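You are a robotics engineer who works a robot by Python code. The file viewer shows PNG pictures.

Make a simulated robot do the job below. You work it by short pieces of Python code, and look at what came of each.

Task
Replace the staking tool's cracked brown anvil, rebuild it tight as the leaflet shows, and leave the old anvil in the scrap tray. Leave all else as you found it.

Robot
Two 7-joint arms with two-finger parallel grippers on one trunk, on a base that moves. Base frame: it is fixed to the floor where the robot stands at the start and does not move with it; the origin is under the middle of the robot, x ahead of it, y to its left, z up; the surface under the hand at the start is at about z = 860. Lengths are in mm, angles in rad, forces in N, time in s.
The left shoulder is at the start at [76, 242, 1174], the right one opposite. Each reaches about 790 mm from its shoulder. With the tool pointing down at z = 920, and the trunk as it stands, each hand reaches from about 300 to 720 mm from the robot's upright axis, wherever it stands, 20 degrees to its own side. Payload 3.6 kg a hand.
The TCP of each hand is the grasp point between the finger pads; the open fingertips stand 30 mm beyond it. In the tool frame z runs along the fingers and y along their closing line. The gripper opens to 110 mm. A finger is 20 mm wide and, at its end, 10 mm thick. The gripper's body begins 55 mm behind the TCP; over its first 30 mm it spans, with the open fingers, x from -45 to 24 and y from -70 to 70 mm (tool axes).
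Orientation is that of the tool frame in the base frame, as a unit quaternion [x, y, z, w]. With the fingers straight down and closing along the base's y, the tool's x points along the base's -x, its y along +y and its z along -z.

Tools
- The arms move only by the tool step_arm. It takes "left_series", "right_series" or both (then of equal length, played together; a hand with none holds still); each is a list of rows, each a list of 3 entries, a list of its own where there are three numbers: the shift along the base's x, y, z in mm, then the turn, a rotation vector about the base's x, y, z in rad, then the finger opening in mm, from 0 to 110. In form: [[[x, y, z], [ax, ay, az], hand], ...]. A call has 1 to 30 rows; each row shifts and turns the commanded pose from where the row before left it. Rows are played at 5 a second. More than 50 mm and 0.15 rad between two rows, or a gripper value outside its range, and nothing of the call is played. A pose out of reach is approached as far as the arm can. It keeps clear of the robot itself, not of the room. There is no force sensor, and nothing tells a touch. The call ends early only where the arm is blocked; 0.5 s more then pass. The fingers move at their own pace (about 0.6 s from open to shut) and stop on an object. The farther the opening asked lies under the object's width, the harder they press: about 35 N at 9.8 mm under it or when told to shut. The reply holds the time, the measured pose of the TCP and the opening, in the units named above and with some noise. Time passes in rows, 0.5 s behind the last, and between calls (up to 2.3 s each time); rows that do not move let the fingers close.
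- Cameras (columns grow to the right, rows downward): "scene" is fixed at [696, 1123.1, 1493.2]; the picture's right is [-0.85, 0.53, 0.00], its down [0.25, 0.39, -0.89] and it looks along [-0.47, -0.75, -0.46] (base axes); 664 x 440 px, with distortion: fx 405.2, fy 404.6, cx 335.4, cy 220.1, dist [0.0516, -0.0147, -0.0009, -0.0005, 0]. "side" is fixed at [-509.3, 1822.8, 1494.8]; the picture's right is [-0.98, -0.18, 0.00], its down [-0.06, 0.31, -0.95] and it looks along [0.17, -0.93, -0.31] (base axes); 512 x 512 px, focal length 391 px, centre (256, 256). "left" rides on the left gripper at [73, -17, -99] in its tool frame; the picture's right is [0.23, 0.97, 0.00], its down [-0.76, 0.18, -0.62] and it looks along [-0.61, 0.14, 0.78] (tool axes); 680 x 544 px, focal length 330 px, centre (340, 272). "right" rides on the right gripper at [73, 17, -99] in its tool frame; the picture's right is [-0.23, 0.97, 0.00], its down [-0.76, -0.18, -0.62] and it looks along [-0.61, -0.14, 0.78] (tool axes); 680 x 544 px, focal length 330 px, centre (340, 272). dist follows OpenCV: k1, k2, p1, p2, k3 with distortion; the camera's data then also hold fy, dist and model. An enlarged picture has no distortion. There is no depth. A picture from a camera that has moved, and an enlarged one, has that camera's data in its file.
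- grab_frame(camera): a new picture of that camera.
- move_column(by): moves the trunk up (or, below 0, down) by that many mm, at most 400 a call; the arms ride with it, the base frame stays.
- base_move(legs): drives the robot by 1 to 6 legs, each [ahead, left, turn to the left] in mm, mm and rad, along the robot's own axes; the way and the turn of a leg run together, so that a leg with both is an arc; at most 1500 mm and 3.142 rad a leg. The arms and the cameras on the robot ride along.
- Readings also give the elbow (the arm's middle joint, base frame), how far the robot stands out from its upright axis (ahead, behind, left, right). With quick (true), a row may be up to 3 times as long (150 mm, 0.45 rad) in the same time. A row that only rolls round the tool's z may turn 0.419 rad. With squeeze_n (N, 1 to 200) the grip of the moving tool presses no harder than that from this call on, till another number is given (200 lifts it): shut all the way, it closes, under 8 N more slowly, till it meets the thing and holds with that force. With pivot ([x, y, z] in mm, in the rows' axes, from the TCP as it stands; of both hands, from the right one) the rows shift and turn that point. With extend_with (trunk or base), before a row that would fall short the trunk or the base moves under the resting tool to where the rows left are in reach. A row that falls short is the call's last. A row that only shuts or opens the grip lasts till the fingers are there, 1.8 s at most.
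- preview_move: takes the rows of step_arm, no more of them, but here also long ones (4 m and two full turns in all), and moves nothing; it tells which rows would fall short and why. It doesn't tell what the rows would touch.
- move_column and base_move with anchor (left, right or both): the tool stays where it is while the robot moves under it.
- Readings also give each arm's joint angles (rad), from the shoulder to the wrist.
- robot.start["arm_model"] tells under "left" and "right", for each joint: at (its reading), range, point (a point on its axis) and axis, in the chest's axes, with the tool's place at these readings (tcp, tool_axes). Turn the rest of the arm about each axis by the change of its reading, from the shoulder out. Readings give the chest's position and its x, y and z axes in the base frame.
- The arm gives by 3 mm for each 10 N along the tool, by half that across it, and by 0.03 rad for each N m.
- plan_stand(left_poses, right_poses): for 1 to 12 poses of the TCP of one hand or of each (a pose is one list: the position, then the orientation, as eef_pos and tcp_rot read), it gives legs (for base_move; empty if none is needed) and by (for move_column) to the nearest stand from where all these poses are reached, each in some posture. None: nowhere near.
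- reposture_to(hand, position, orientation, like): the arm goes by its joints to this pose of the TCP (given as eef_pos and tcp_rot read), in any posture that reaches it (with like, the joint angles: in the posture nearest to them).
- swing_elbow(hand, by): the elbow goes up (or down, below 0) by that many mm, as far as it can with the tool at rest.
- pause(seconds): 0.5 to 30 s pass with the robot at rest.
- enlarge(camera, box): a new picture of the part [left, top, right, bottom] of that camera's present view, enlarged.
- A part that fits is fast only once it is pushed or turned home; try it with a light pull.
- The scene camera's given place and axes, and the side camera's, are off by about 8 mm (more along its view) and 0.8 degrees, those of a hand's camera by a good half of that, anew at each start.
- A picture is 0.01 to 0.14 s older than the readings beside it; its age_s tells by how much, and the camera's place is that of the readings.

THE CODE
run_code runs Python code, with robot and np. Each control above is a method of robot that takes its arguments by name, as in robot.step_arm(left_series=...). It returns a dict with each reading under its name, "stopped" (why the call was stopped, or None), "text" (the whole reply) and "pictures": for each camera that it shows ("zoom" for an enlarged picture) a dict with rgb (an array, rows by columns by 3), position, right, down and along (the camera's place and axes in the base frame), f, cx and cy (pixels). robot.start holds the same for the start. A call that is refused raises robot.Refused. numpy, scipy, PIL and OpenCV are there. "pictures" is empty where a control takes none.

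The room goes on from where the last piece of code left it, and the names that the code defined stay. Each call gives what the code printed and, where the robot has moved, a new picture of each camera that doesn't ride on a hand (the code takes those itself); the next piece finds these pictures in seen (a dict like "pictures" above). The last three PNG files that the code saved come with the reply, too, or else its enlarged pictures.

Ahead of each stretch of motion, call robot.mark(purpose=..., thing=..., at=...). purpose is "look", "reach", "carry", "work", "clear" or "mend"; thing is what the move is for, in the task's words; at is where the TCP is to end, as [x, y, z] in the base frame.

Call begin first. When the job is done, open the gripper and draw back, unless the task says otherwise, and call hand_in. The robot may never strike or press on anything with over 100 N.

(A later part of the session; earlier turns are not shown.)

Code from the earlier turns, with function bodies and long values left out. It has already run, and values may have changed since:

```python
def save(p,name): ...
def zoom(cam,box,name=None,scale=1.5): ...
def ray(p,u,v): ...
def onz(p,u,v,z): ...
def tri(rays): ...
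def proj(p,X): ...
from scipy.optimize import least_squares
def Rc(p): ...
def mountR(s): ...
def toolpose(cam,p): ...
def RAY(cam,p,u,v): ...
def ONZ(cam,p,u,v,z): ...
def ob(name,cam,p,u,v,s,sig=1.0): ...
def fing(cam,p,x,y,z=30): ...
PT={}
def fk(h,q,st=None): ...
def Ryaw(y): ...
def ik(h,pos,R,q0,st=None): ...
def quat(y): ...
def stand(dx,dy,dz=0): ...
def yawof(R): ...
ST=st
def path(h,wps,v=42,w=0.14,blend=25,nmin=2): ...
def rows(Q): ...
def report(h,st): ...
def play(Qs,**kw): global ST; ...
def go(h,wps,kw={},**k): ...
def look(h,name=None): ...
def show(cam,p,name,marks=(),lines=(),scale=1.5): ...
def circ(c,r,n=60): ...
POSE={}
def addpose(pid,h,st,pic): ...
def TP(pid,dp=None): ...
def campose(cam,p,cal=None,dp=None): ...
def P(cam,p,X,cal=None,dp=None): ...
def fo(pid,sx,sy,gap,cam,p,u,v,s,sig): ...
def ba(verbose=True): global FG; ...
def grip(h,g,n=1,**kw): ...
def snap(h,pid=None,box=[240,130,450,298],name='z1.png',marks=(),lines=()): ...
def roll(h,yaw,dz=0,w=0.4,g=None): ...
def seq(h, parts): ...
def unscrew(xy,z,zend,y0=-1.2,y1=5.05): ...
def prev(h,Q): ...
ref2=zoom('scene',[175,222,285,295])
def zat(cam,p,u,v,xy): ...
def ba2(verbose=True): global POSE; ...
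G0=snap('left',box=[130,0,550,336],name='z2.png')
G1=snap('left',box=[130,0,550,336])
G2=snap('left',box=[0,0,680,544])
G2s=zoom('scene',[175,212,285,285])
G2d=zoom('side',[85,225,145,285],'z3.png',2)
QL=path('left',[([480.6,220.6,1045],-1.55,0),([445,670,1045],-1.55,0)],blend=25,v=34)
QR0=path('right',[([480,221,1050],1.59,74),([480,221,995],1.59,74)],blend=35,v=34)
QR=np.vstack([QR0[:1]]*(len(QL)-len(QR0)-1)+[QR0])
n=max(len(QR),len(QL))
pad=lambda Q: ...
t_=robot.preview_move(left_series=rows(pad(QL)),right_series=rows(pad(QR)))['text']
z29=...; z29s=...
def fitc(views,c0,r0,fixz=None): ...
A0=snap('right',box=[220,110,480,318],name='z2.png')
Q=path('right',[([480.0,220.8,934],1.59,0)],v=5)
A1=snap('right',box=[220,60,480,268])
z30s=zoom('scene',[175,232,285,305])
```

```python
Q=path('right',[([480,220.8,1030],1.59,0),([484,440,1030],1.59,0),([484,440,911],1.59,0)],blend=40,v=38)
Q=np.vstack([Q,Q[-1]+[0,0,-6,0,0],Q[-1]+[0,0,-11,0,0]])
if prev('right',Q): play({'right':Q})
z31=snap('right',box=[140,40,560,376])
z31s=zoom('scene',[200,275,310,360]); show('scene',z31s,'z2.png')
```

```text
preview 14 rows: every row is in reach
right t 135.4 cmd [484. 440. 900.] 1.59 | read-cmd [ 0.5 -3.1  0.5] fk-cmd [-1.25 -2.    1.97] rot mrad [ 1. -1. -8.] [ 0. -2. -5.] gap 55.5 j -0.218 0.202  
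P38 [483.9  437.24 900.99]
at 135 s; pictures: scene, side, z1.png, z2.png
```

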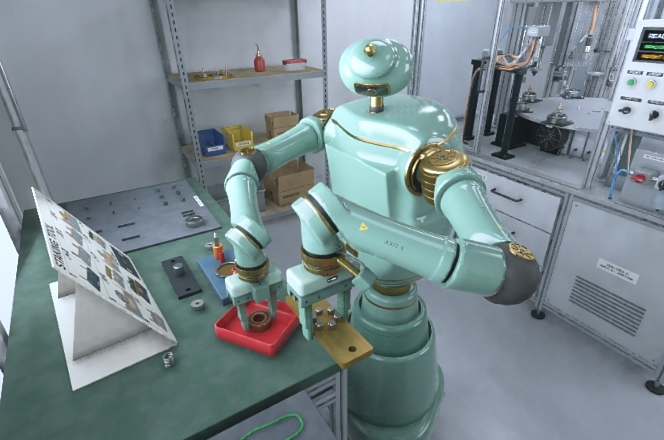

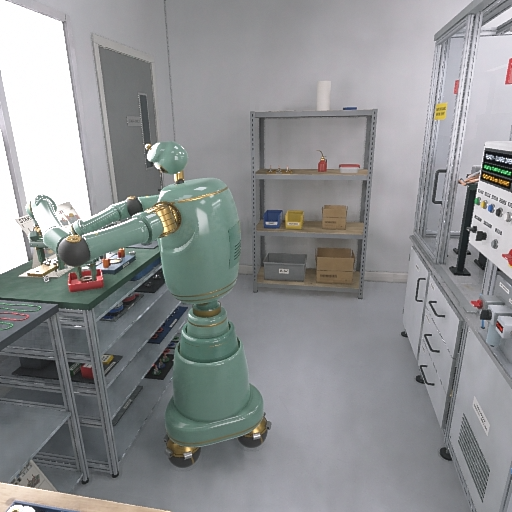

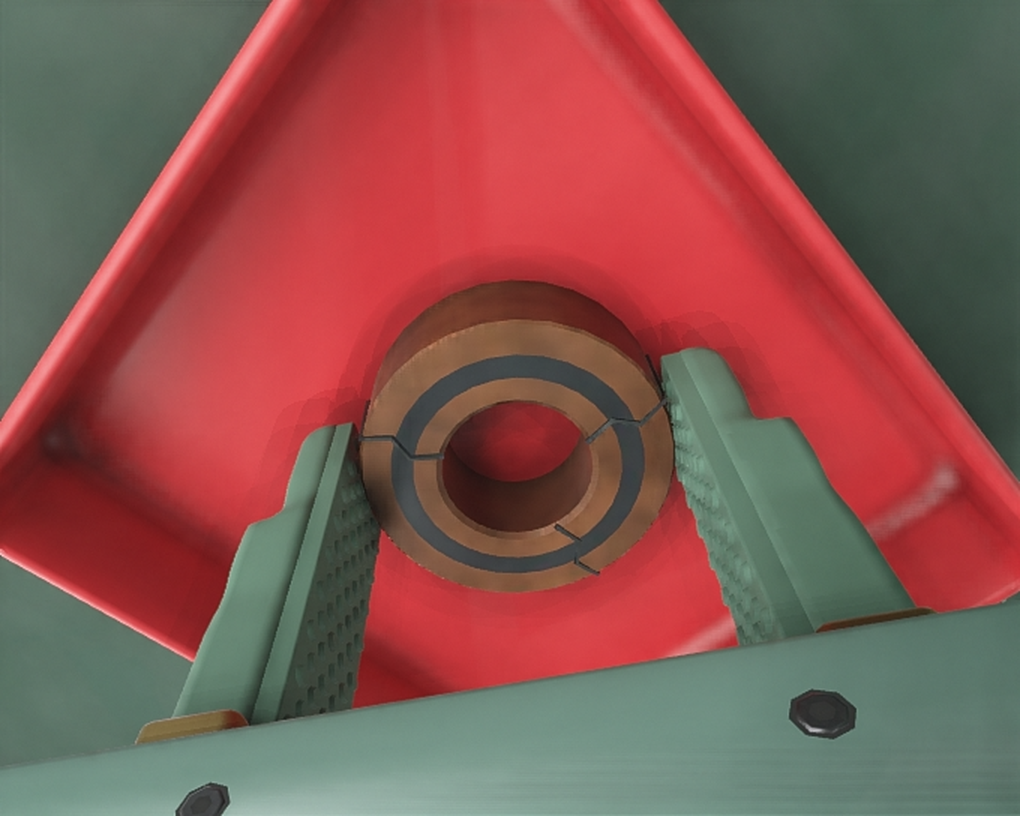

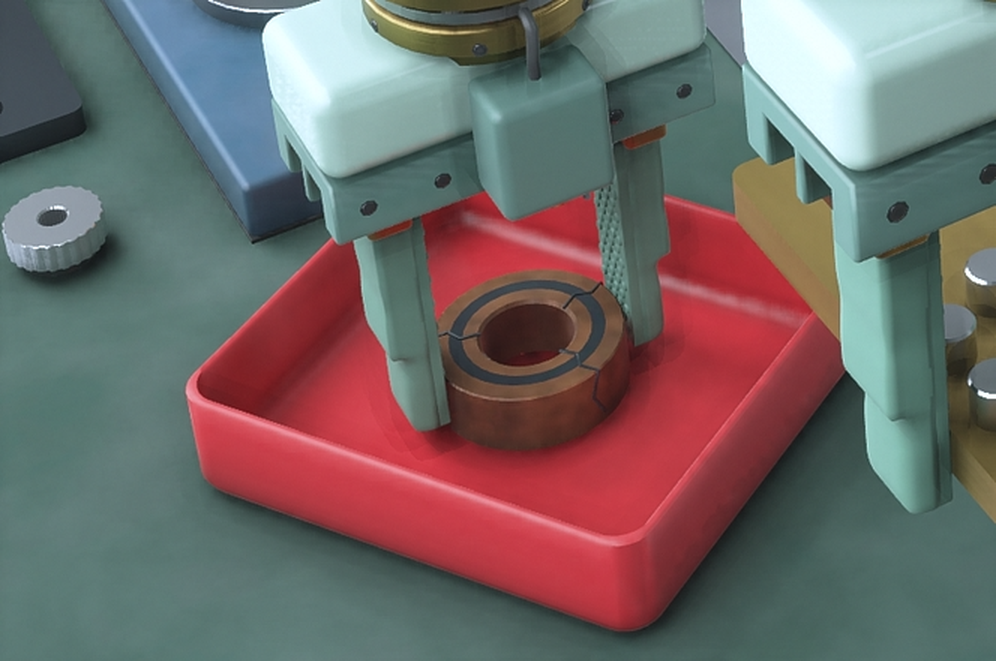

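```python
robot.mark(purpose='clear',thing='cracked brown anvil',at=[484,440,960])
grip('right',70)
z32=snap('right',box=[140,40,560,376],name='z2.png')
robot.mark(purpose='reach',thing='new anvil',at=[481,-121,955])
Q=path('right',[([484,440,1025],1.59,72),([481,60,1025],1.59,74),([481,-121,1000],1.59,74),([481,-121,955],1.59,74)],blend=45,v=46)
if prev('right',Q): play({'right':Q})
z33=snap('right',box=[220,50,480,258])
z33s=zoom('scene',[145,185,255,258]); show('scene',z33s,'z3.png')
```

```text
right t 136.0 cmd [484. 440. 900.] 1.59 | read-cmd [ 0.2 -1.8 -1.9] fk-cmd [-1.07 -2.11 -0.03] rot mrad [-1.  1. -8.] [-2. -2. -6.] gap 69.4 j -0.22 0.201  
P39 [483.24 437.68 898.85]
preview 18 rows: every row is in reach
right t 140.0 cmd [ 481. -121.  955.] 1.59 | read-cmd [ 2.4 -1.7  0.5] fk-cmd [ 2.22 -2.28  1.28] rot mrad [-0.  3. -5.] [ 2.  3. -3.] gap 73.9 j 1.237 -0.609  
P40 [ 483.35 -122.81  955.97]
at 140 s; pictures: scene, side, z2.png, z1.png, z3.png
```

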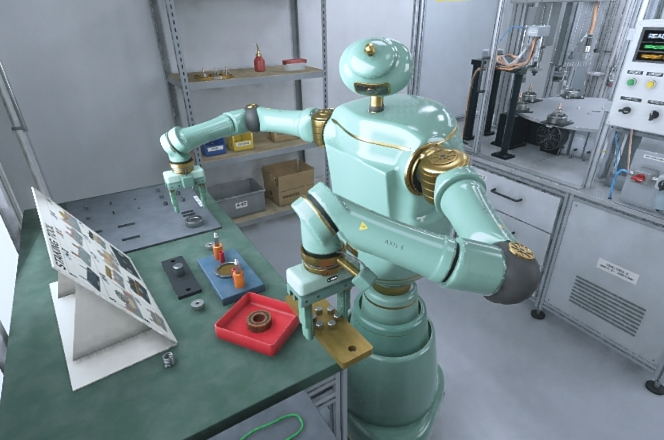

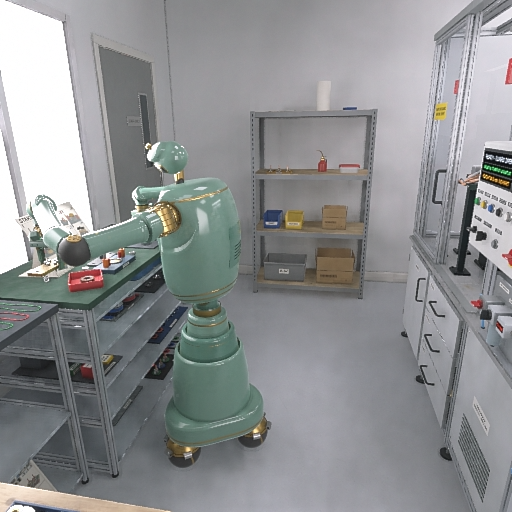

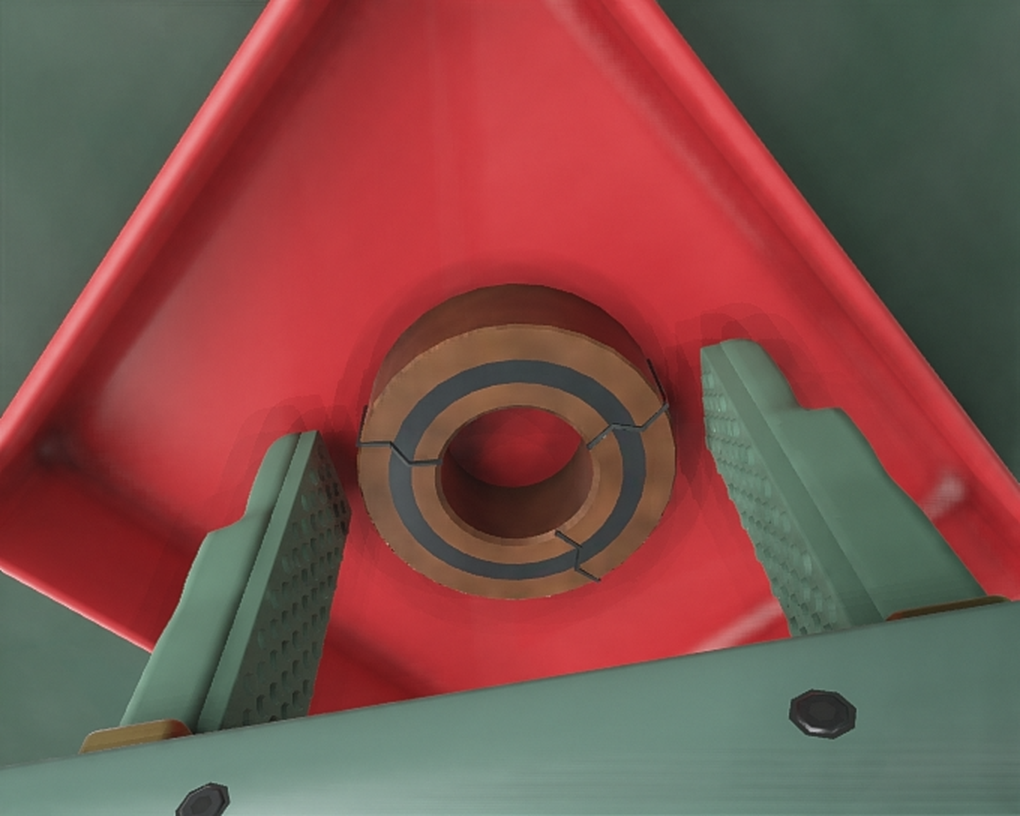

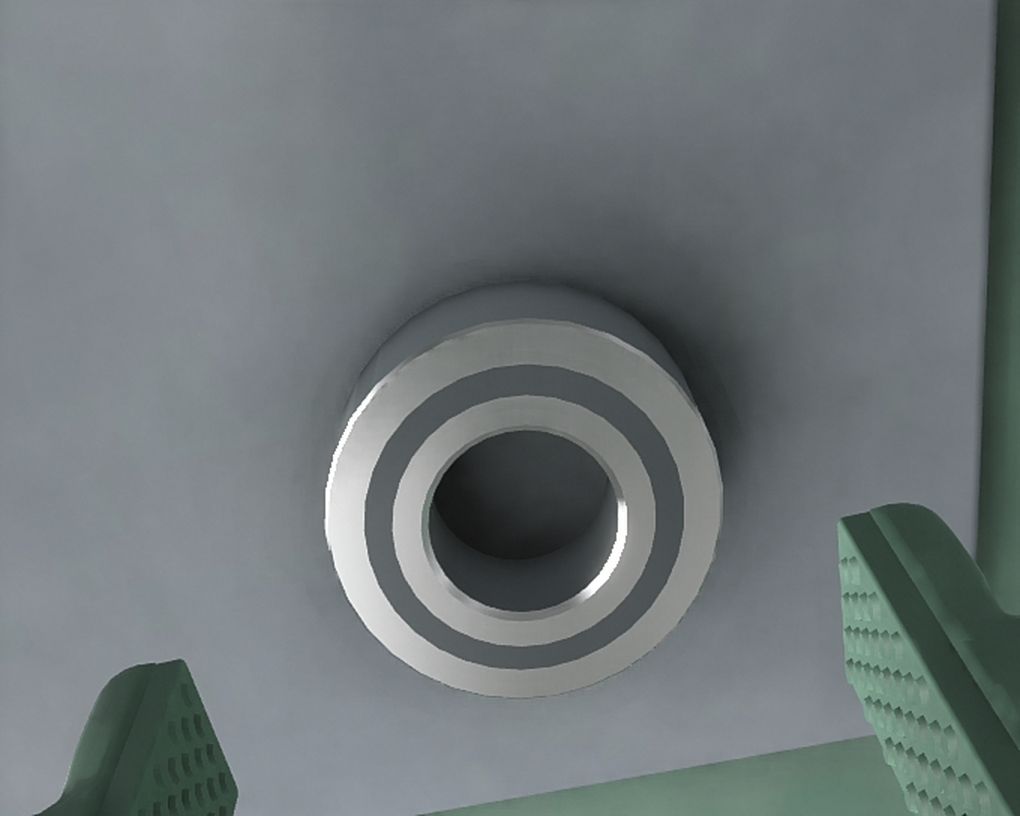

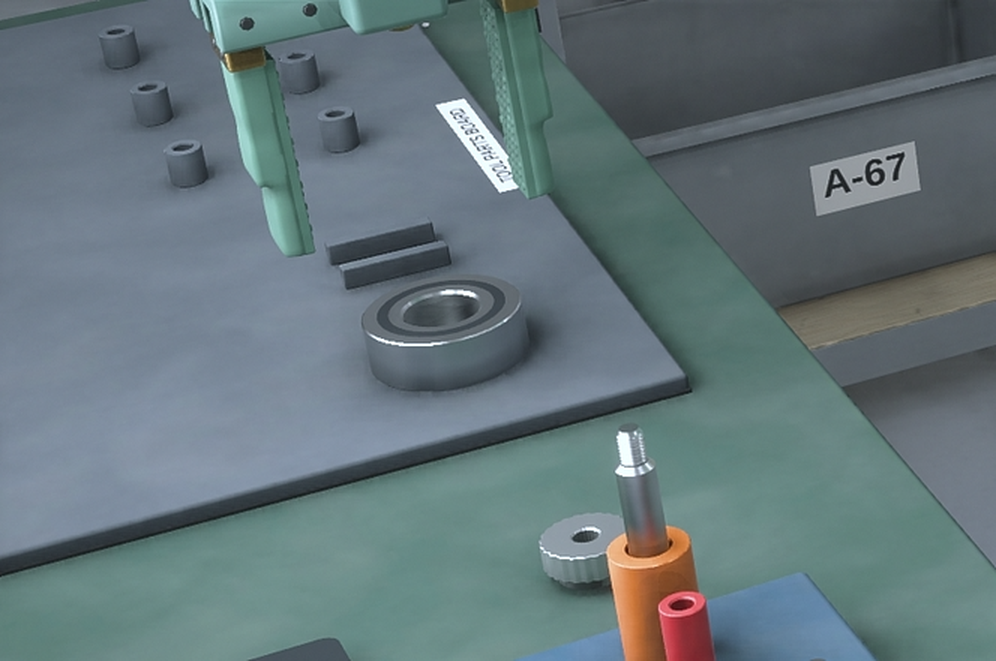

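```python
c_new,e=fitc([('right',z33,1.5,[(525,365),(364,520),(684,518),(524,669)]),('scene',z33s,1.5,[(376,318),(506,299),(441,281),(440,336)])],[480,-122,887],22.5); print(c_new,e)
print(fitc([('right',z33,1.5,[(525,318),(325,515),(722,505),(523,698)])],[480,-122,887],28,fixz=c_new[2]))
print('old in A0',fitc([('right',A0,1.5,[(528,298),(318,480),(727,470),(517,651)])],[480,220,904],22.5,fixz=904),TP(A0['pid'])[0])
tgt=np.r_[c_new[:2]+[-1.2,1.6],c_new[2]+17.6]
play({'right':seq('right',[([(tgt,1.59,67)],dict(v=20)),('grip',0)])})
B0=snap('right',box=[220,110,480,318])
```

```text
[ 480.61 -122.5   887.15   22.55] 0.38448399332926897
(array([ 480.89, -122.93,  887.15,   27.77]), np.float64(0.009702560150461892))
old in A0 (array([480.59, 220.73, 904.  ,  22.5 ]), np.float64(0.03060794030593783)) [480.54 219.52 922.22]
right t 142.3 cmd [ 479.41 -120.9   904.75] 1.59 | read-cmd [ 0.89 -2.2  -1.85] fk-cmd [ 0.7  -3.73 -1.35] rot mrad [ 1. -1. -6.] [ 0. -1. -7.] gap 55.5 j 1.229 -0.682  
P41 [ 480.45 -123.51  903.29]
at 142 s; pictures: scene, side, z1.png
```

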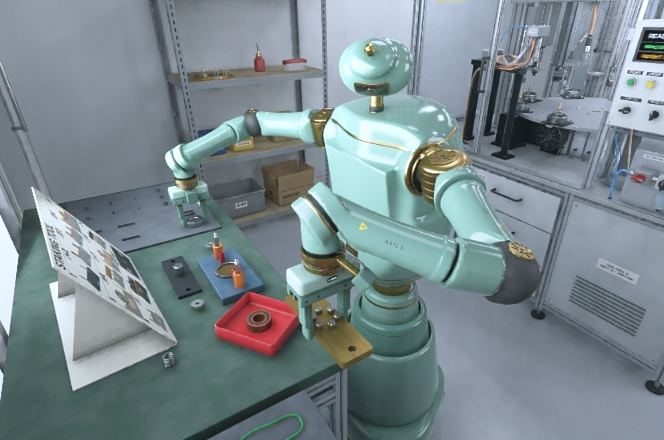

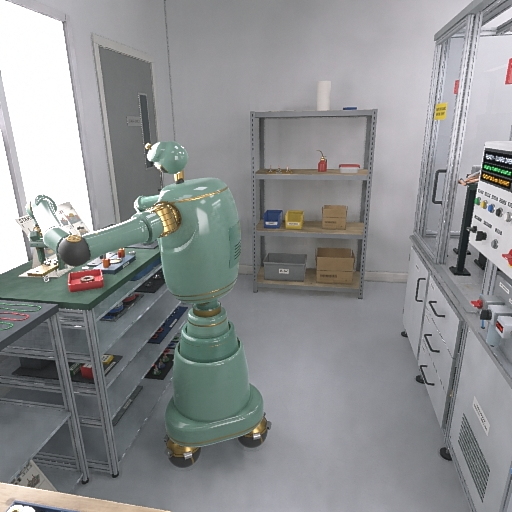

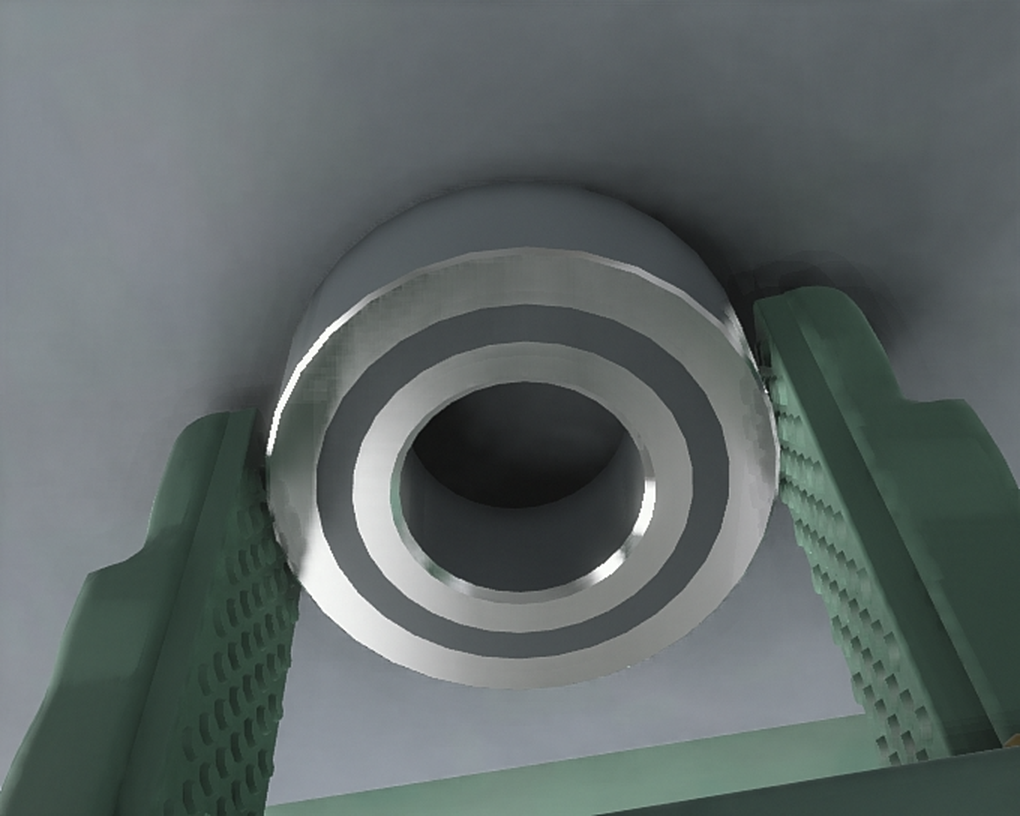

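```python
def inhand(p,uvs,r,z0,s=1.5):
    # centre of a circle of known radius, square to the tool, in tool axes
    t,Rt=TP(p['pid']); cam=POSE[p['pid']][0]
    def f(x):
        out=[]
        for u,v in uvs:
            o,d=RAY(cam,p,(u+.5)/s,(v+.5)/s); o=Rt.T@(o-t); d=Rt.T@d; X=o+d*(x[2]-o[2])/d[2]; out.append(np.linalg.norm(X[:2]-x[:2])-r)
        return out
    return least_squares(f,[0,0,z0]).x
print(inhand(A0,[(528,298),(318,480),(727,470),(517,651)],22.5,18),inhand(B0,[(528,304),(317,487),(729,478),(517,658)],22.5,18))
robot.mark(purpose='carry',thing='new anvil',at=[480.2,220.6,920.5])
Q=path('right',[([479.5,-121,985],1.59,0),([480,40,1030],1.59,0),([480.3,221.3,1030],1.59,0),([480.3,221.3,932],1.59,0)],blend=32,v=40)
print(Q[:,:3].round().tolist())
if prev('right',Q): play({'right':Q})
B1=snap('right',box=[220,110,480,318])
B1s=zoom('scene',[175,232,285,305]); show('scene',B1s,'z2.png')
```

```text
[-1.19 -0.08 18.22] [-1.25 -0.08 16.93]
[[479.0, -121.0, 905.0], [479.0, -121.0, 920.0], [479.0, -121.0, 955.0], [480.0, -104.0, 988.0], [480.0, -68.0, 1000.0], [480.0, -31.0, 1010.0], [480.0, 6.0, 1021.0], [480.0, 44.0, 1028.0], [480.0, 82.0, 1030.0], [480.0, 121.0, 1030.0], [480.0, 159.0, 1030.0], [480.0, 198.0, 1029.0], [480.0, 221.0, 1003.0], [480.0, 221.0, 965.0], [480.0, 221.0, 941.0], [480.0, 221.0, 932.0]]
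preview 15 rows: every row is in reach
right t 145.7 cmd [480.3 221.3 932. ] 1.59 | read-cmd [ 2.6 -0.1 -3.4] fk-cmd [ 2.01 -1.53 -2.42] rot mrad [ 0.  0. -6.] [ 1. -0. -5.] gap 55.5 j 0.487 0.208  
P42 [482.34 220.5  929.1 ]
at 146 s; pictures: scene, side, z1.png, z2.png
```

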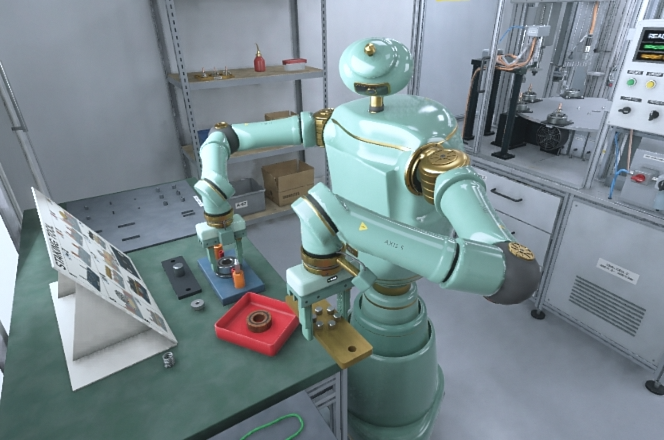

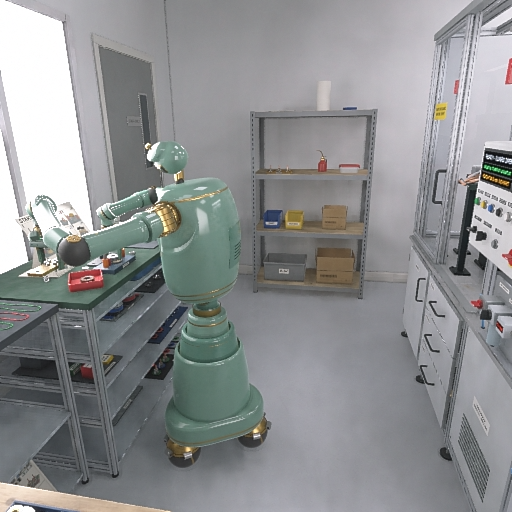

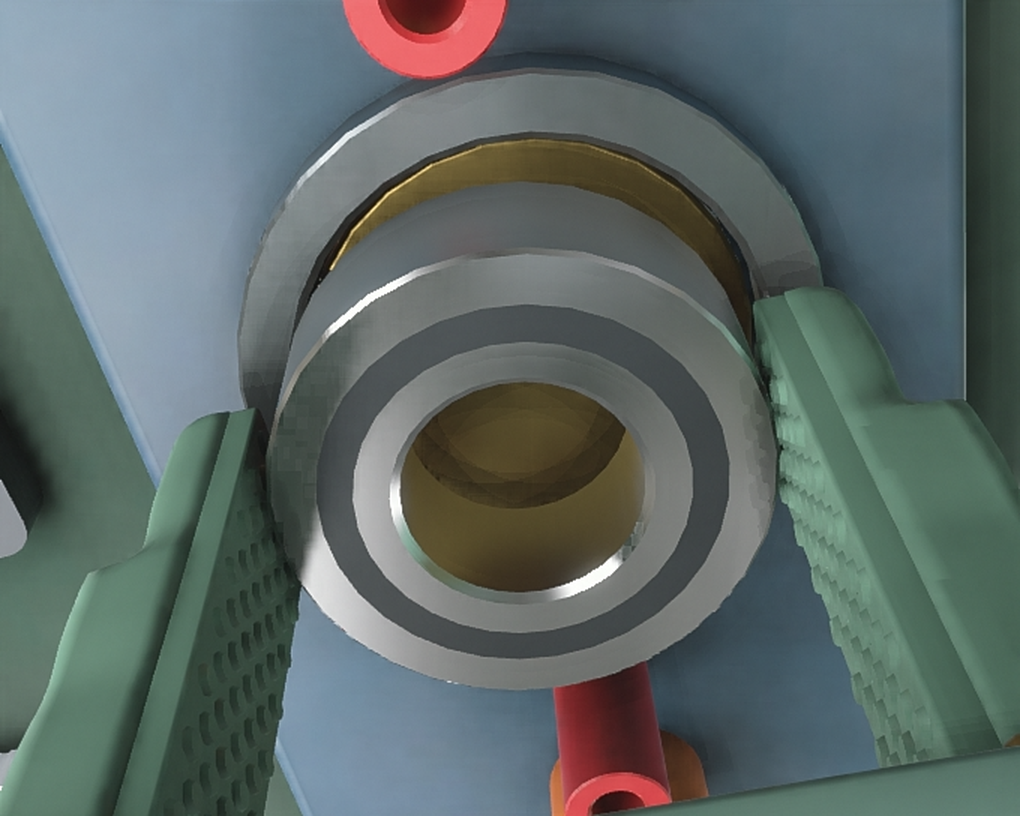

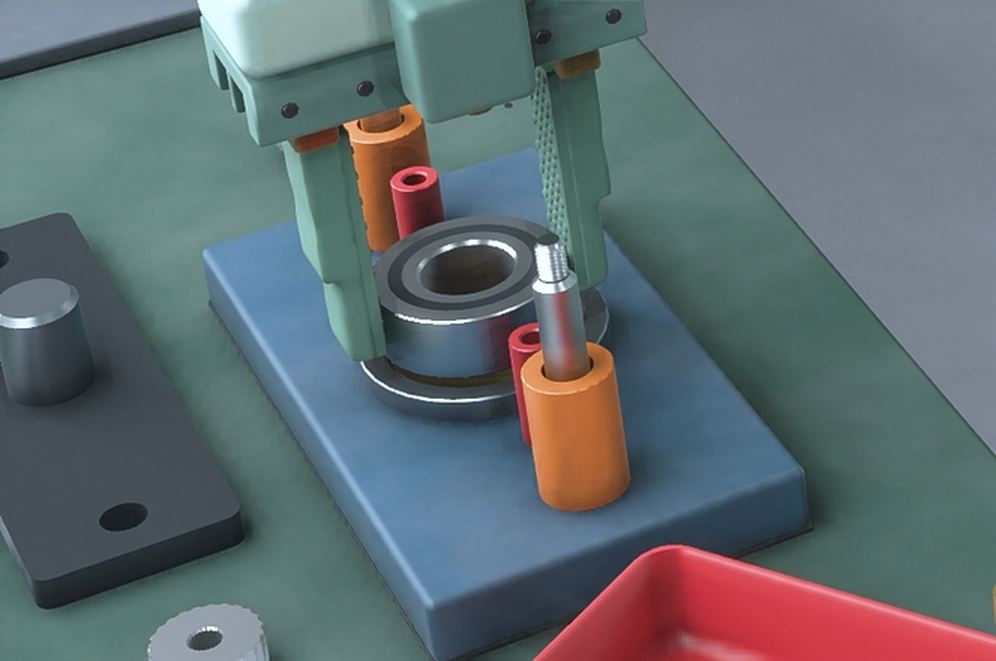

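```python
from scipy import ndimage as ndi
def edgefit(cam,p,c,r,angs,pol=0,win=6,it=2,freer=True):
    # refine a horizontal circle (world) on the strongest radial edge
    g=ndi.gaussian_filter(p['rgb'].astype(float),(0.8,0.8,0)); c=np.array(c,float)
    for _ in range(it):
        P_=[]
        for a in angs:
            e=np.array([np.cos(a),np.sin(a),0]); rs=r+np.linspace(-win,win,61)
            uv=P(cam,p,c+rs[:,None]*e)-0.5
            if uv.min()<1 or uv[:,0].max()>g.shape[1]-2 or uv[:,1].max()>g.shape[0]-2: continue
            v=np.stack([ndi.map_coordinates(g[...,k],[uv[:,1],uv[:,0]],order=1) for k in range(3)],1); d=np.gradient(v,axis=0)
            sc=np.linalg.norm(d,axis=1) if pol==0 else pol*d.sum(1); P_.append(c+rs[sc.argmax()]*e)
        P_=np.array(P_)
        s=least_squares(lambda x:np.linalg.norm(P_[:,:2]-x[:2],axis=1)-(x[2] if freer else r),np.r_[c[:2],r],loss='cauchy',f_scale=0.15)
        c[:2]=s.x[:2]; r=s.x[2] if freer else r; win=max(win*0.6,0.6)
    return c,r,np.median(np.abs(s.fun))
an=np.linspace(-np.pi+0.25,-0.25,40)
for nm,p in (('A0',A0),('A1',A1),('B1',B1)):
    t,Rt=TP(p['pid']); c0=[479.3+(1.2 if nm!='B1' else 1.2),220.6,889]
    c,r_,e=edgefit('right',p,c0,29.9,an,pol=1,win=1.6)
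    ih=[-1.19,-0.08,18.22] if nm[0]=='A' else [-1.25,-0.08,16.93]
    print(nm,c,r_,e,'anvil',t+Rt@ih,'diff',(t+Rt@ih-c)[:2])
show('right',B1,'z1.png',lines=[circ(c,r_),circ(c,36)])
```

```text
A0 [479.86 220.52 889.  ] 29.571874267502608 0.03919161628546419 anvil [480.6  220.72 904.  ] diff [0.73 0.21]
A1 [480.54 221.   889.  ] 28.8079931877964 0.12056584558588135 anvil [480.56 221.6  962.24] diff [0.02 0.6 ]
B1 [480.4  218.57 889.  ] 28.52102619869229 0.08745992981656947 anvil [482.4  221.76 912.17] diff [2.   3.19]
at 146 s; pictures: z1.png
```

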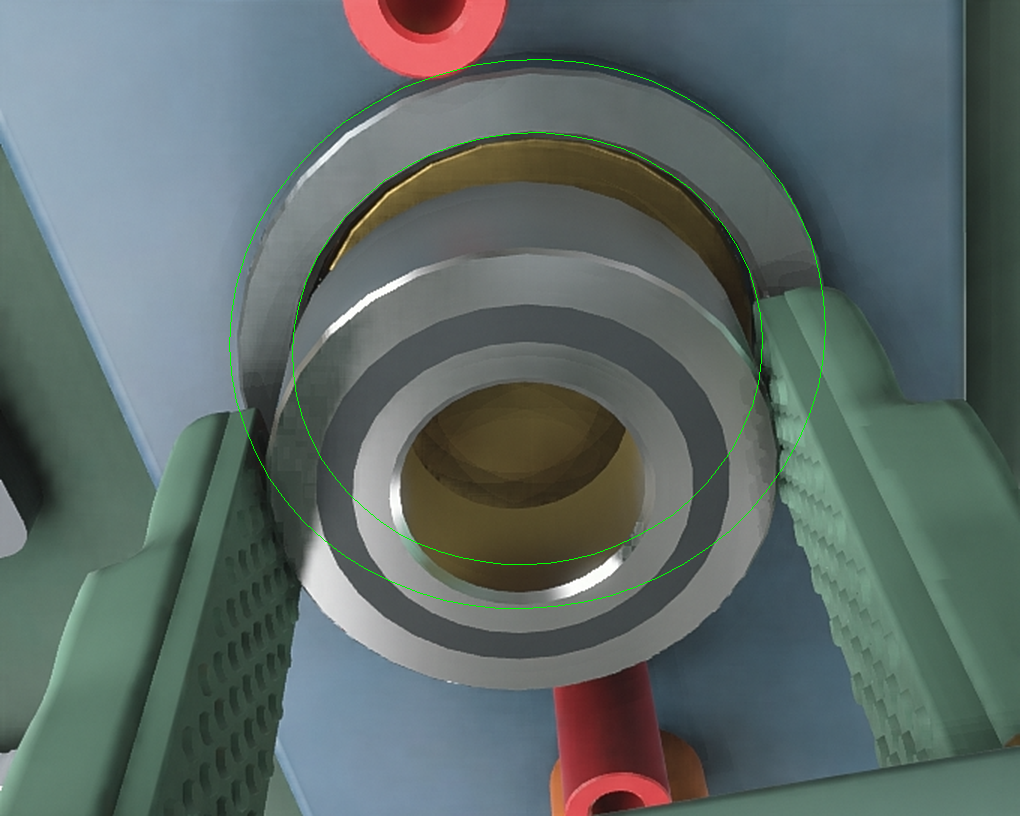

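```python
go('right',[([478.5,219.5,930.5],1.59,0)])
B2=snap('right',box=[220,110,480,318]); t,Rt=TP(B2['pid'])
c,r_,e=edgefit('right',B2,[480.2,220.2,889],29.5,an,pol=1,win=1.6,freer=False); print(c,e,'diff',(t+Rt@np.array([-1.25,-0.08,16.93])-c))
show('right',B2,'z1.png',lines=[circ(c,r_)])
```

```text
right t 146.5 cmd [478.5 219.5 930.5] 1.59 | read-cmd [ 0.  -1.2 -2.3] fk-cmd [ 0.86 -2.79 -1.48] rot mrad [ 0.  0. -6.] [ 0. -0. -7.] gap 55.5 j 0.499 0.215  
P43 [479.03 217.38 928.67]
[479.58 218.67 889.  ] 0.03908163079500859 diff [-0.49 -0.04 22.74]
at 147 s; pictures: scene, side, z1.png
```

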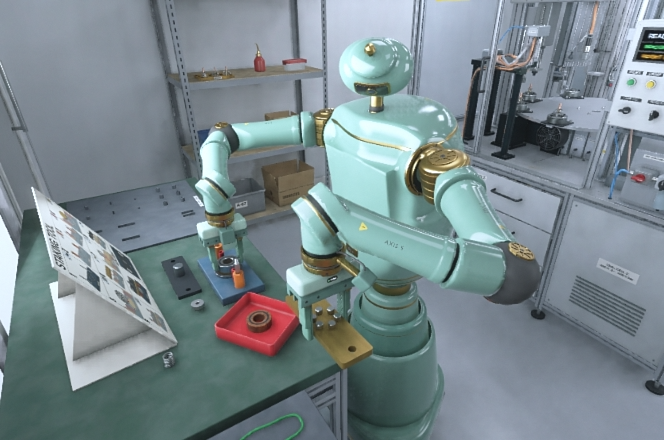

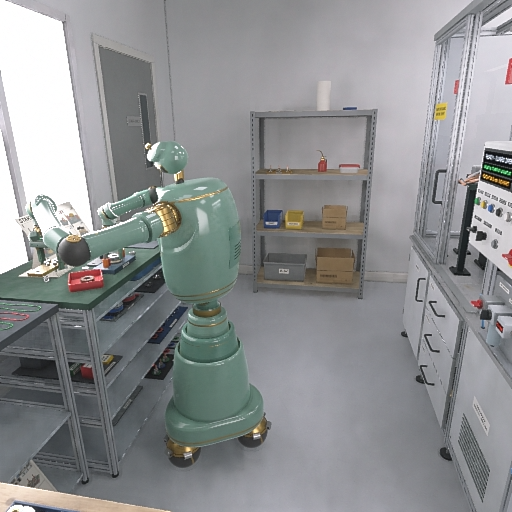

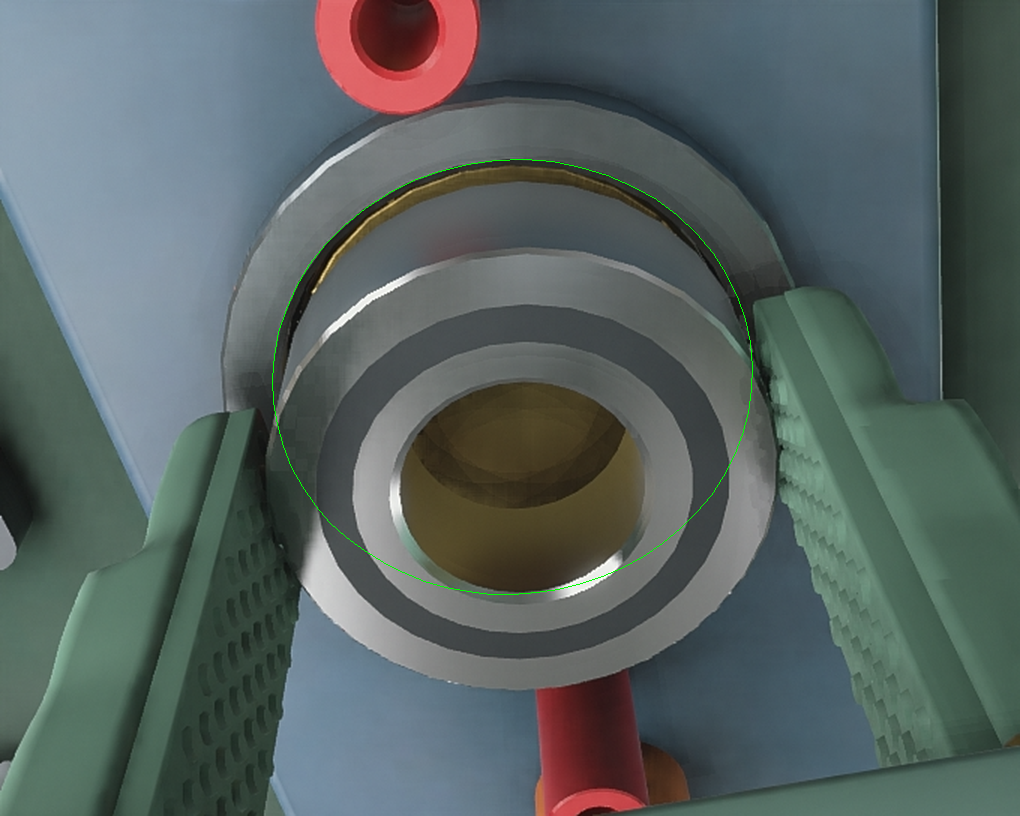

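```python
go('right',[([479.0,220.0,917.5],1.59,0)],v=4)
B3=snap('right',box=[220,110,480,318])
B3s=zoom('scene',[175,232,285,305]); show('scene',B3s,'z2.png',lines=[circ([479.2,219.95,904.1],28)])
```

```text
right t 147.9 cmd [479.  220.  917.5] 1.59 | read-cmd [-0.3 -1.1  2.9] fk-cmd [-1.2  -1.38  3.78] rot mrad [ 3. -3. -6.] [ 5. -3. -5.] gap 55.5 j 0.499 0.206  
P44 [478.38 218.46 920.49]
at 148 s; pictures: scene, side, z1.png, z2.png
```

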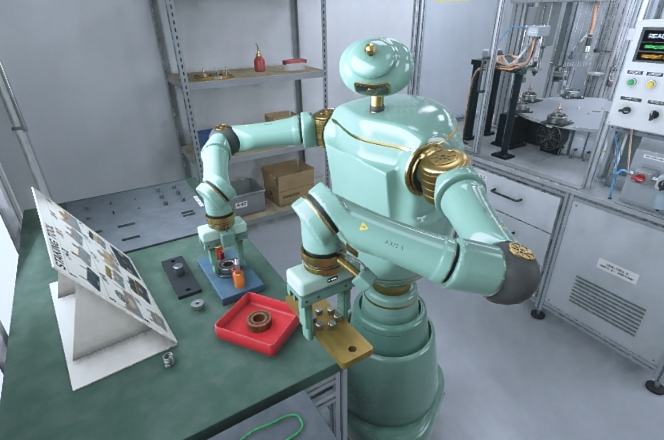

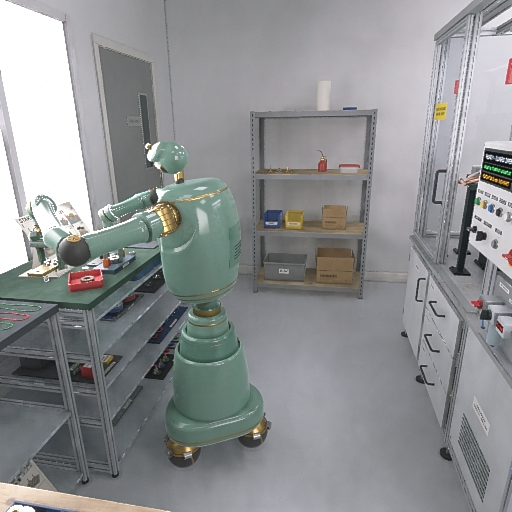

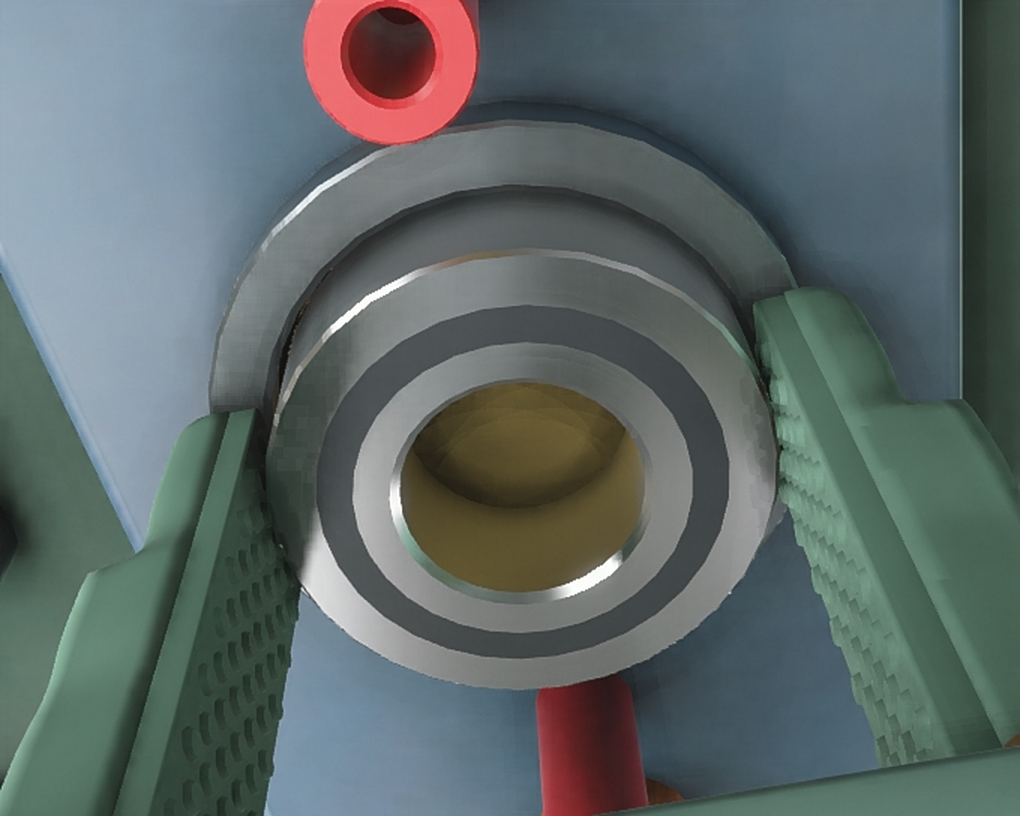

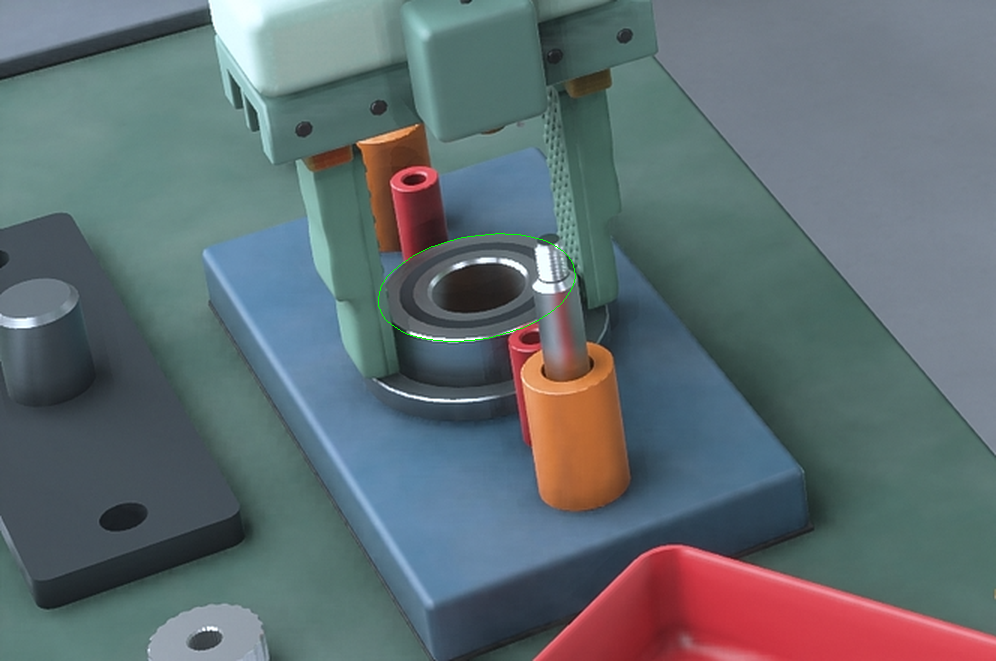

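```python
robot.mark(purpose='clear',thing='new anvil',at=[479,220,1020])
play({'right':seq('right',[([([479.0,220.0,921],1.59,0)],dict(nmin=2)),('grip',70)])})
robot.mark(purpose='carry',thing='guide plate with its punches',at=[480.5,220.5,945])
QR=path('right',[([479,220,1025],1.6,70),([540,-10,1040],3.1,44)],blend=25,v=40,w=0.148)
QL0=path('left',[([480.6,220.6,1045],-1.55,0),([480.6,220.6,994],-1.55,0)],blend=25,v=32)
QL=np.vstack([QL0[:1]]*2+[QL0])
n=max(len(QR),len(QL)); pad=lambda Q:np.vstack([Q]+[Q[-1:]]*(n-len(Q)))
print(np.linalg.norm(pad(QR)[:,:2]-pad(QL)[:,:2],axis=1).round()); print(QL[-6:,:3])
t_=robot.preview_move(left_series=rows(pad(QL)),right_series=rows(pad(QR)))['text']; print(t_)
if 'every row' in t_:
    play({'left':QL,'right':QR})
    G3=snap('left',box=[0,0,680,544])
    G3s=zoom('scene',[175,212,285,285]); show('scene',G3s,'z2.png')
    G3d=zoom('side',[85,225,145,285],'z3.png',2)
```

```text
right t 149.0 cmd [479. 220. 921.] 1.59 | read-cmd [-0.4 -1.4 -0.4] fk-cmd [-1.78 -1.46 -0.04] rot mrad [ 3. -3. -6.] [ 2. -2. -2.] gap 69.6 j 0.497 0.206  
[451. 451. 451. 440. 432. 423. 414. 406. 397. 389. 380. 372. 363. 355. 338. 313. 283. 253. 238. 238. 238.]
[[ 474.62  296.1  1045.  ]
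 [ 477.03  265.7  1045.  ]
 [ 479.42  235.44 1043.63]
 [ 480.6   220.6  1019.8 ]
 [ 480.6   220.6  1001.04]
 [ 480.6   220.6   994.  ]]
every row is in reach
left t 154.1 cmd [480.6 220.6 994. ] -1.55 | read-cmd [0.  0.6 2.7] fk-cmd [-0.8  -0.84  3.82] rot mrad [1. 1. 5.] [1. 2. 5.] gap 57.9 j -0.161 0.571  
right t 154.1 cmd [ 540.  -10. 1040.] 3.1 | read-cmd [-0.9 -3.1 -0.5] fk-cmd [-1.25 -1.96 -0.43] rot mrad [ 2.  4. -4.] [ 2.  3. -4.] gap 44.1 j 0.899 -1.639  
P45 [480.47 220.3  997.04]
at 154 s; pictures: scene, side, z1.png, z2.png, z3.png
```

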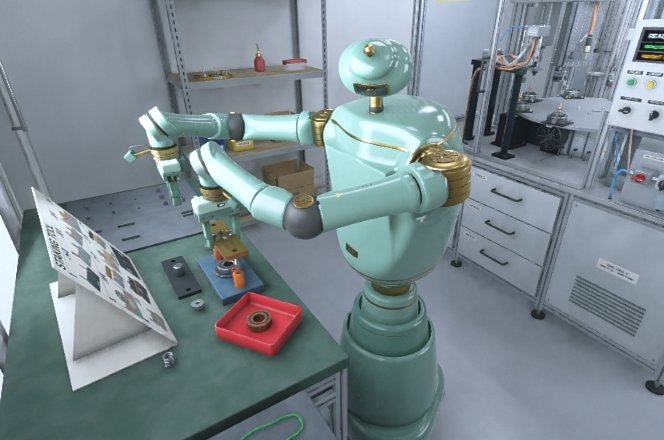

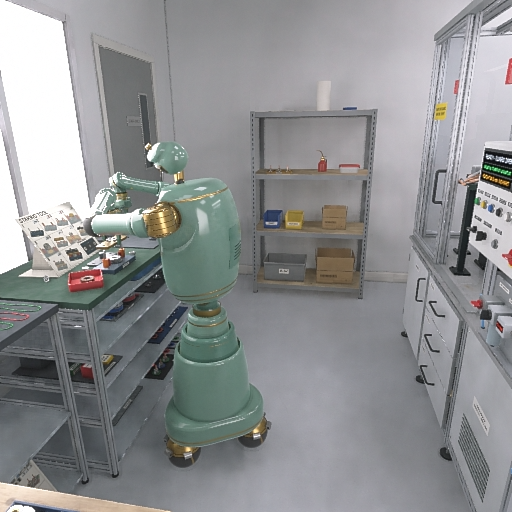

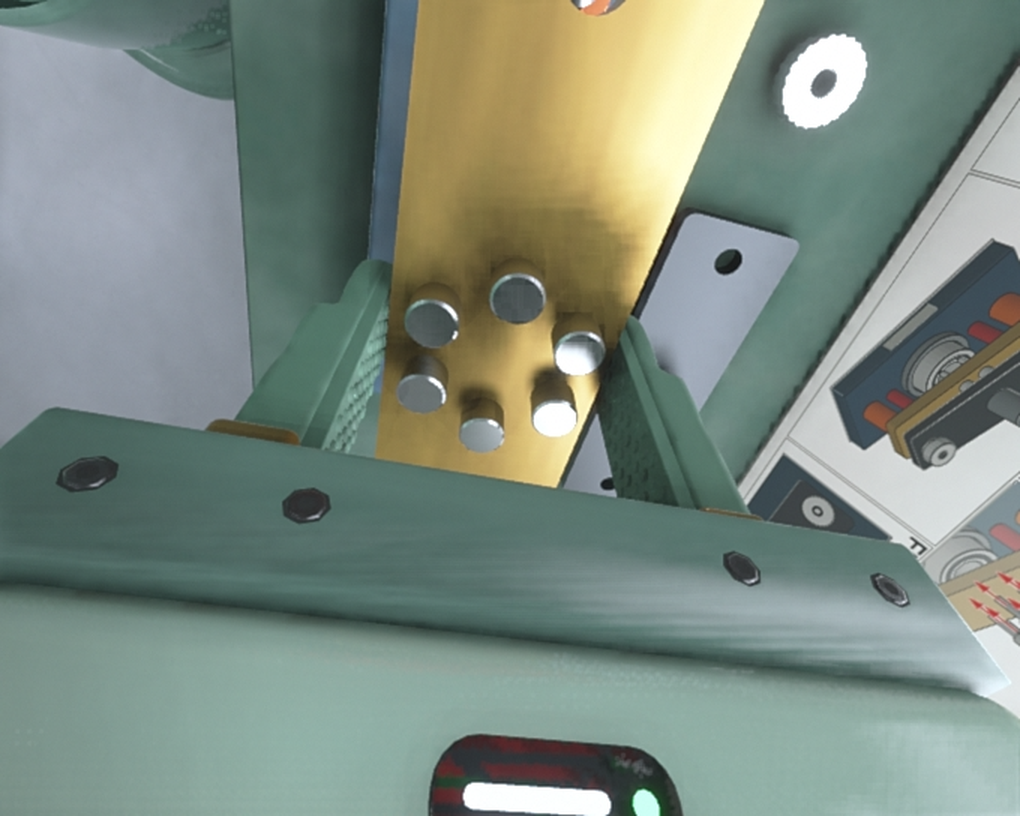

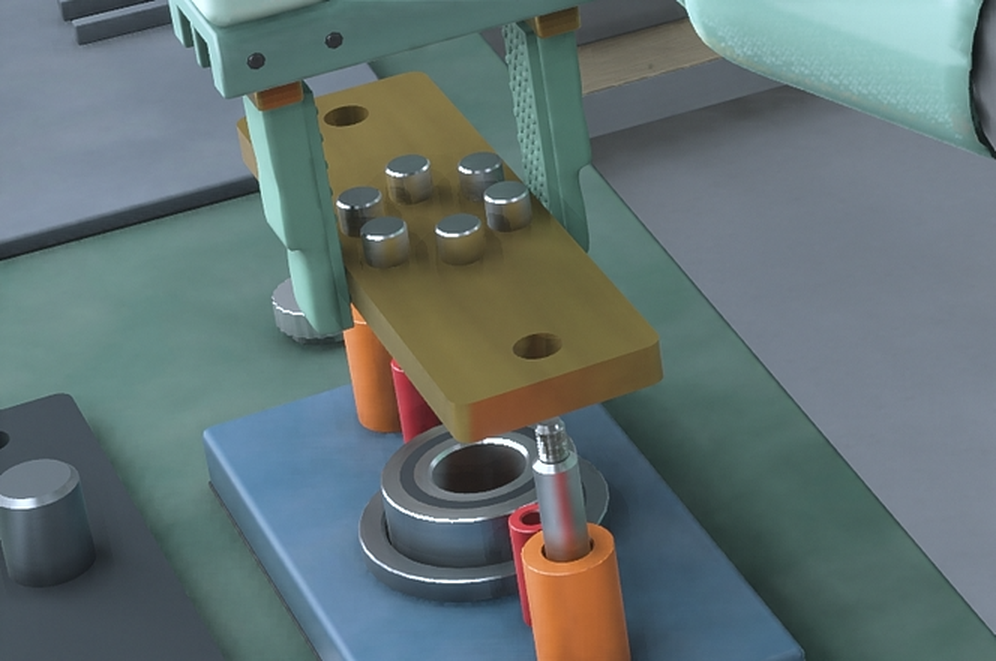

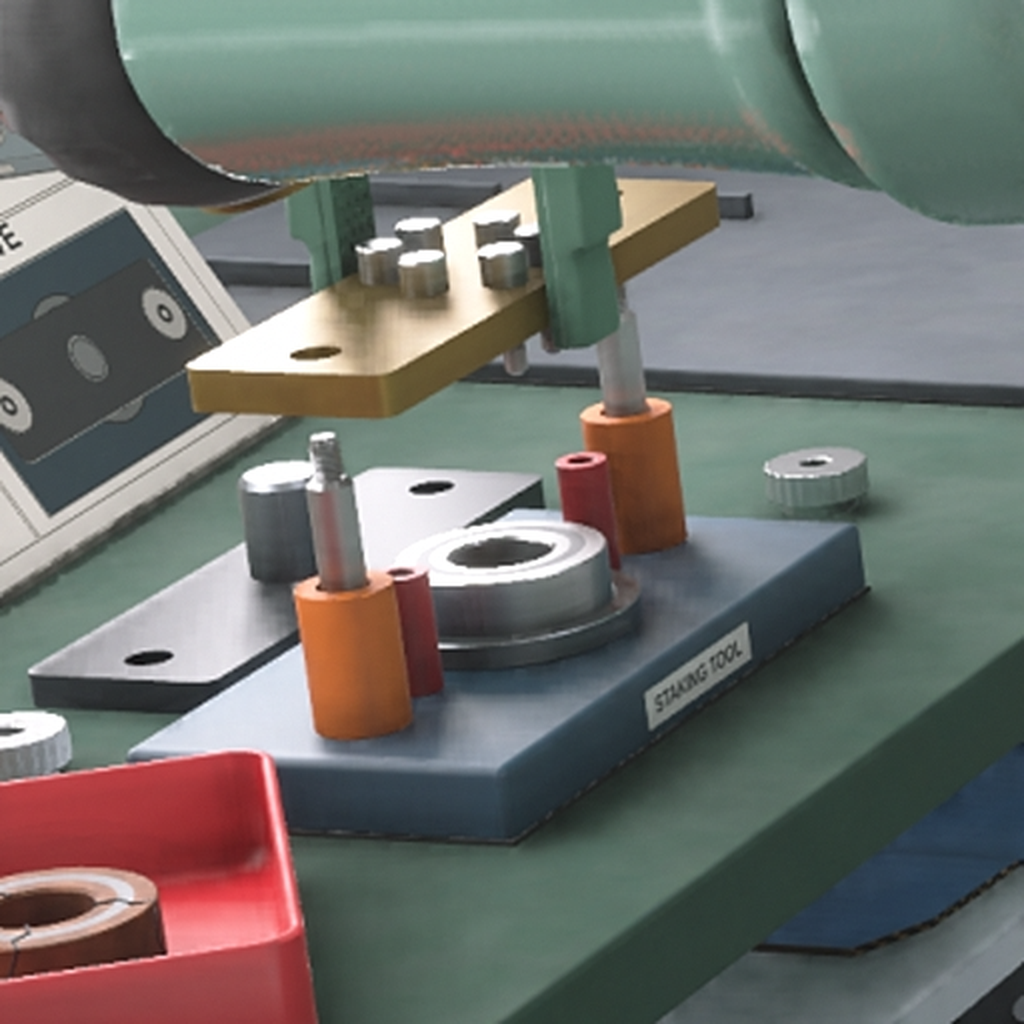

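```python
print('G2',ONZ('scene',G2s,535.5/1.5,362.5/1.5,982),ONZ('scene',G2s,349.5/1.5,130.5/1.5,982),tri([RAY('scene',G2s,535.5/1.5,362.5/1.5),RAY('side',G2d,311/2,368.5/2)]))
print('G3',ONZ('scene',G3s,536.5/1.5,346.5/1.5,986.2),ONZ('scene',G3s,346.5/1.5,116.5/1.5,986.2),tri([RAY('scene',G3s,536.5/1.5,346.5/1.5),RAY('side',G3d,315.5/2,353/2)]))
print(PT['studL'],PT['studR'],tri([RAY('scene',ref2,732.5/2,441.5/2),RAY('side',G3d,322.5/2,436/2)]))
for nm,p in (('G0',G0),('G1',G1),('G2',G2),('G3',G3)):
    t,Rt=TP(p['pid']); print(nm,t,yawof(Rt),Rt[:,2]*1e3, 'holes',t+Rt@np.array([78,0,23]),t+Rt@np.array([-78,0,23]))
```

```text
G2 [479.41 298.79 982.  ] [482.3  143.63 982.  ] (array([479.  , 297.32, 981.14]), array([0.05, 0.05]))
G3 [478.31 297.99 986.2 ] [482.23 142.52 986.2 ] (array([477.8 , 296.14, 985.12]), array([0.05, 0.05]))
[478.   298.05 962.73] [481.19 142.29 962.63] (array([477.81, 298.47, 962.77]), array([0.12, 0.12]))
G0 [480.35 220.16 945.61] -1.5524405346019037 [  -2.16    3.38 -999.99] holes [478.87 298.22 922.88] [481.73 142.25 922.34]
G1 [480.62 221.06 960.07] -1.5521023614963603 [  -3.21    4.26 -999.99] holes [479.09 299.14 937.41] [482.   143.17 936.73]
G2 [480.31 219.49 993.6 ] -1.5529123229510295 [  -4.19    3.87 -999.98] holes [478.83 297.57 970.91] [481.61 141.59 970.3 ]
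G3 [480.47 220.3  997.04] -1.5448610175483668 [   -1.41     1.23 -1000.  ] holes [478.42 298.31 974.14] [482.46 142.36 973.95]
at 154 s; pictures: none, as the robot has not moved
```

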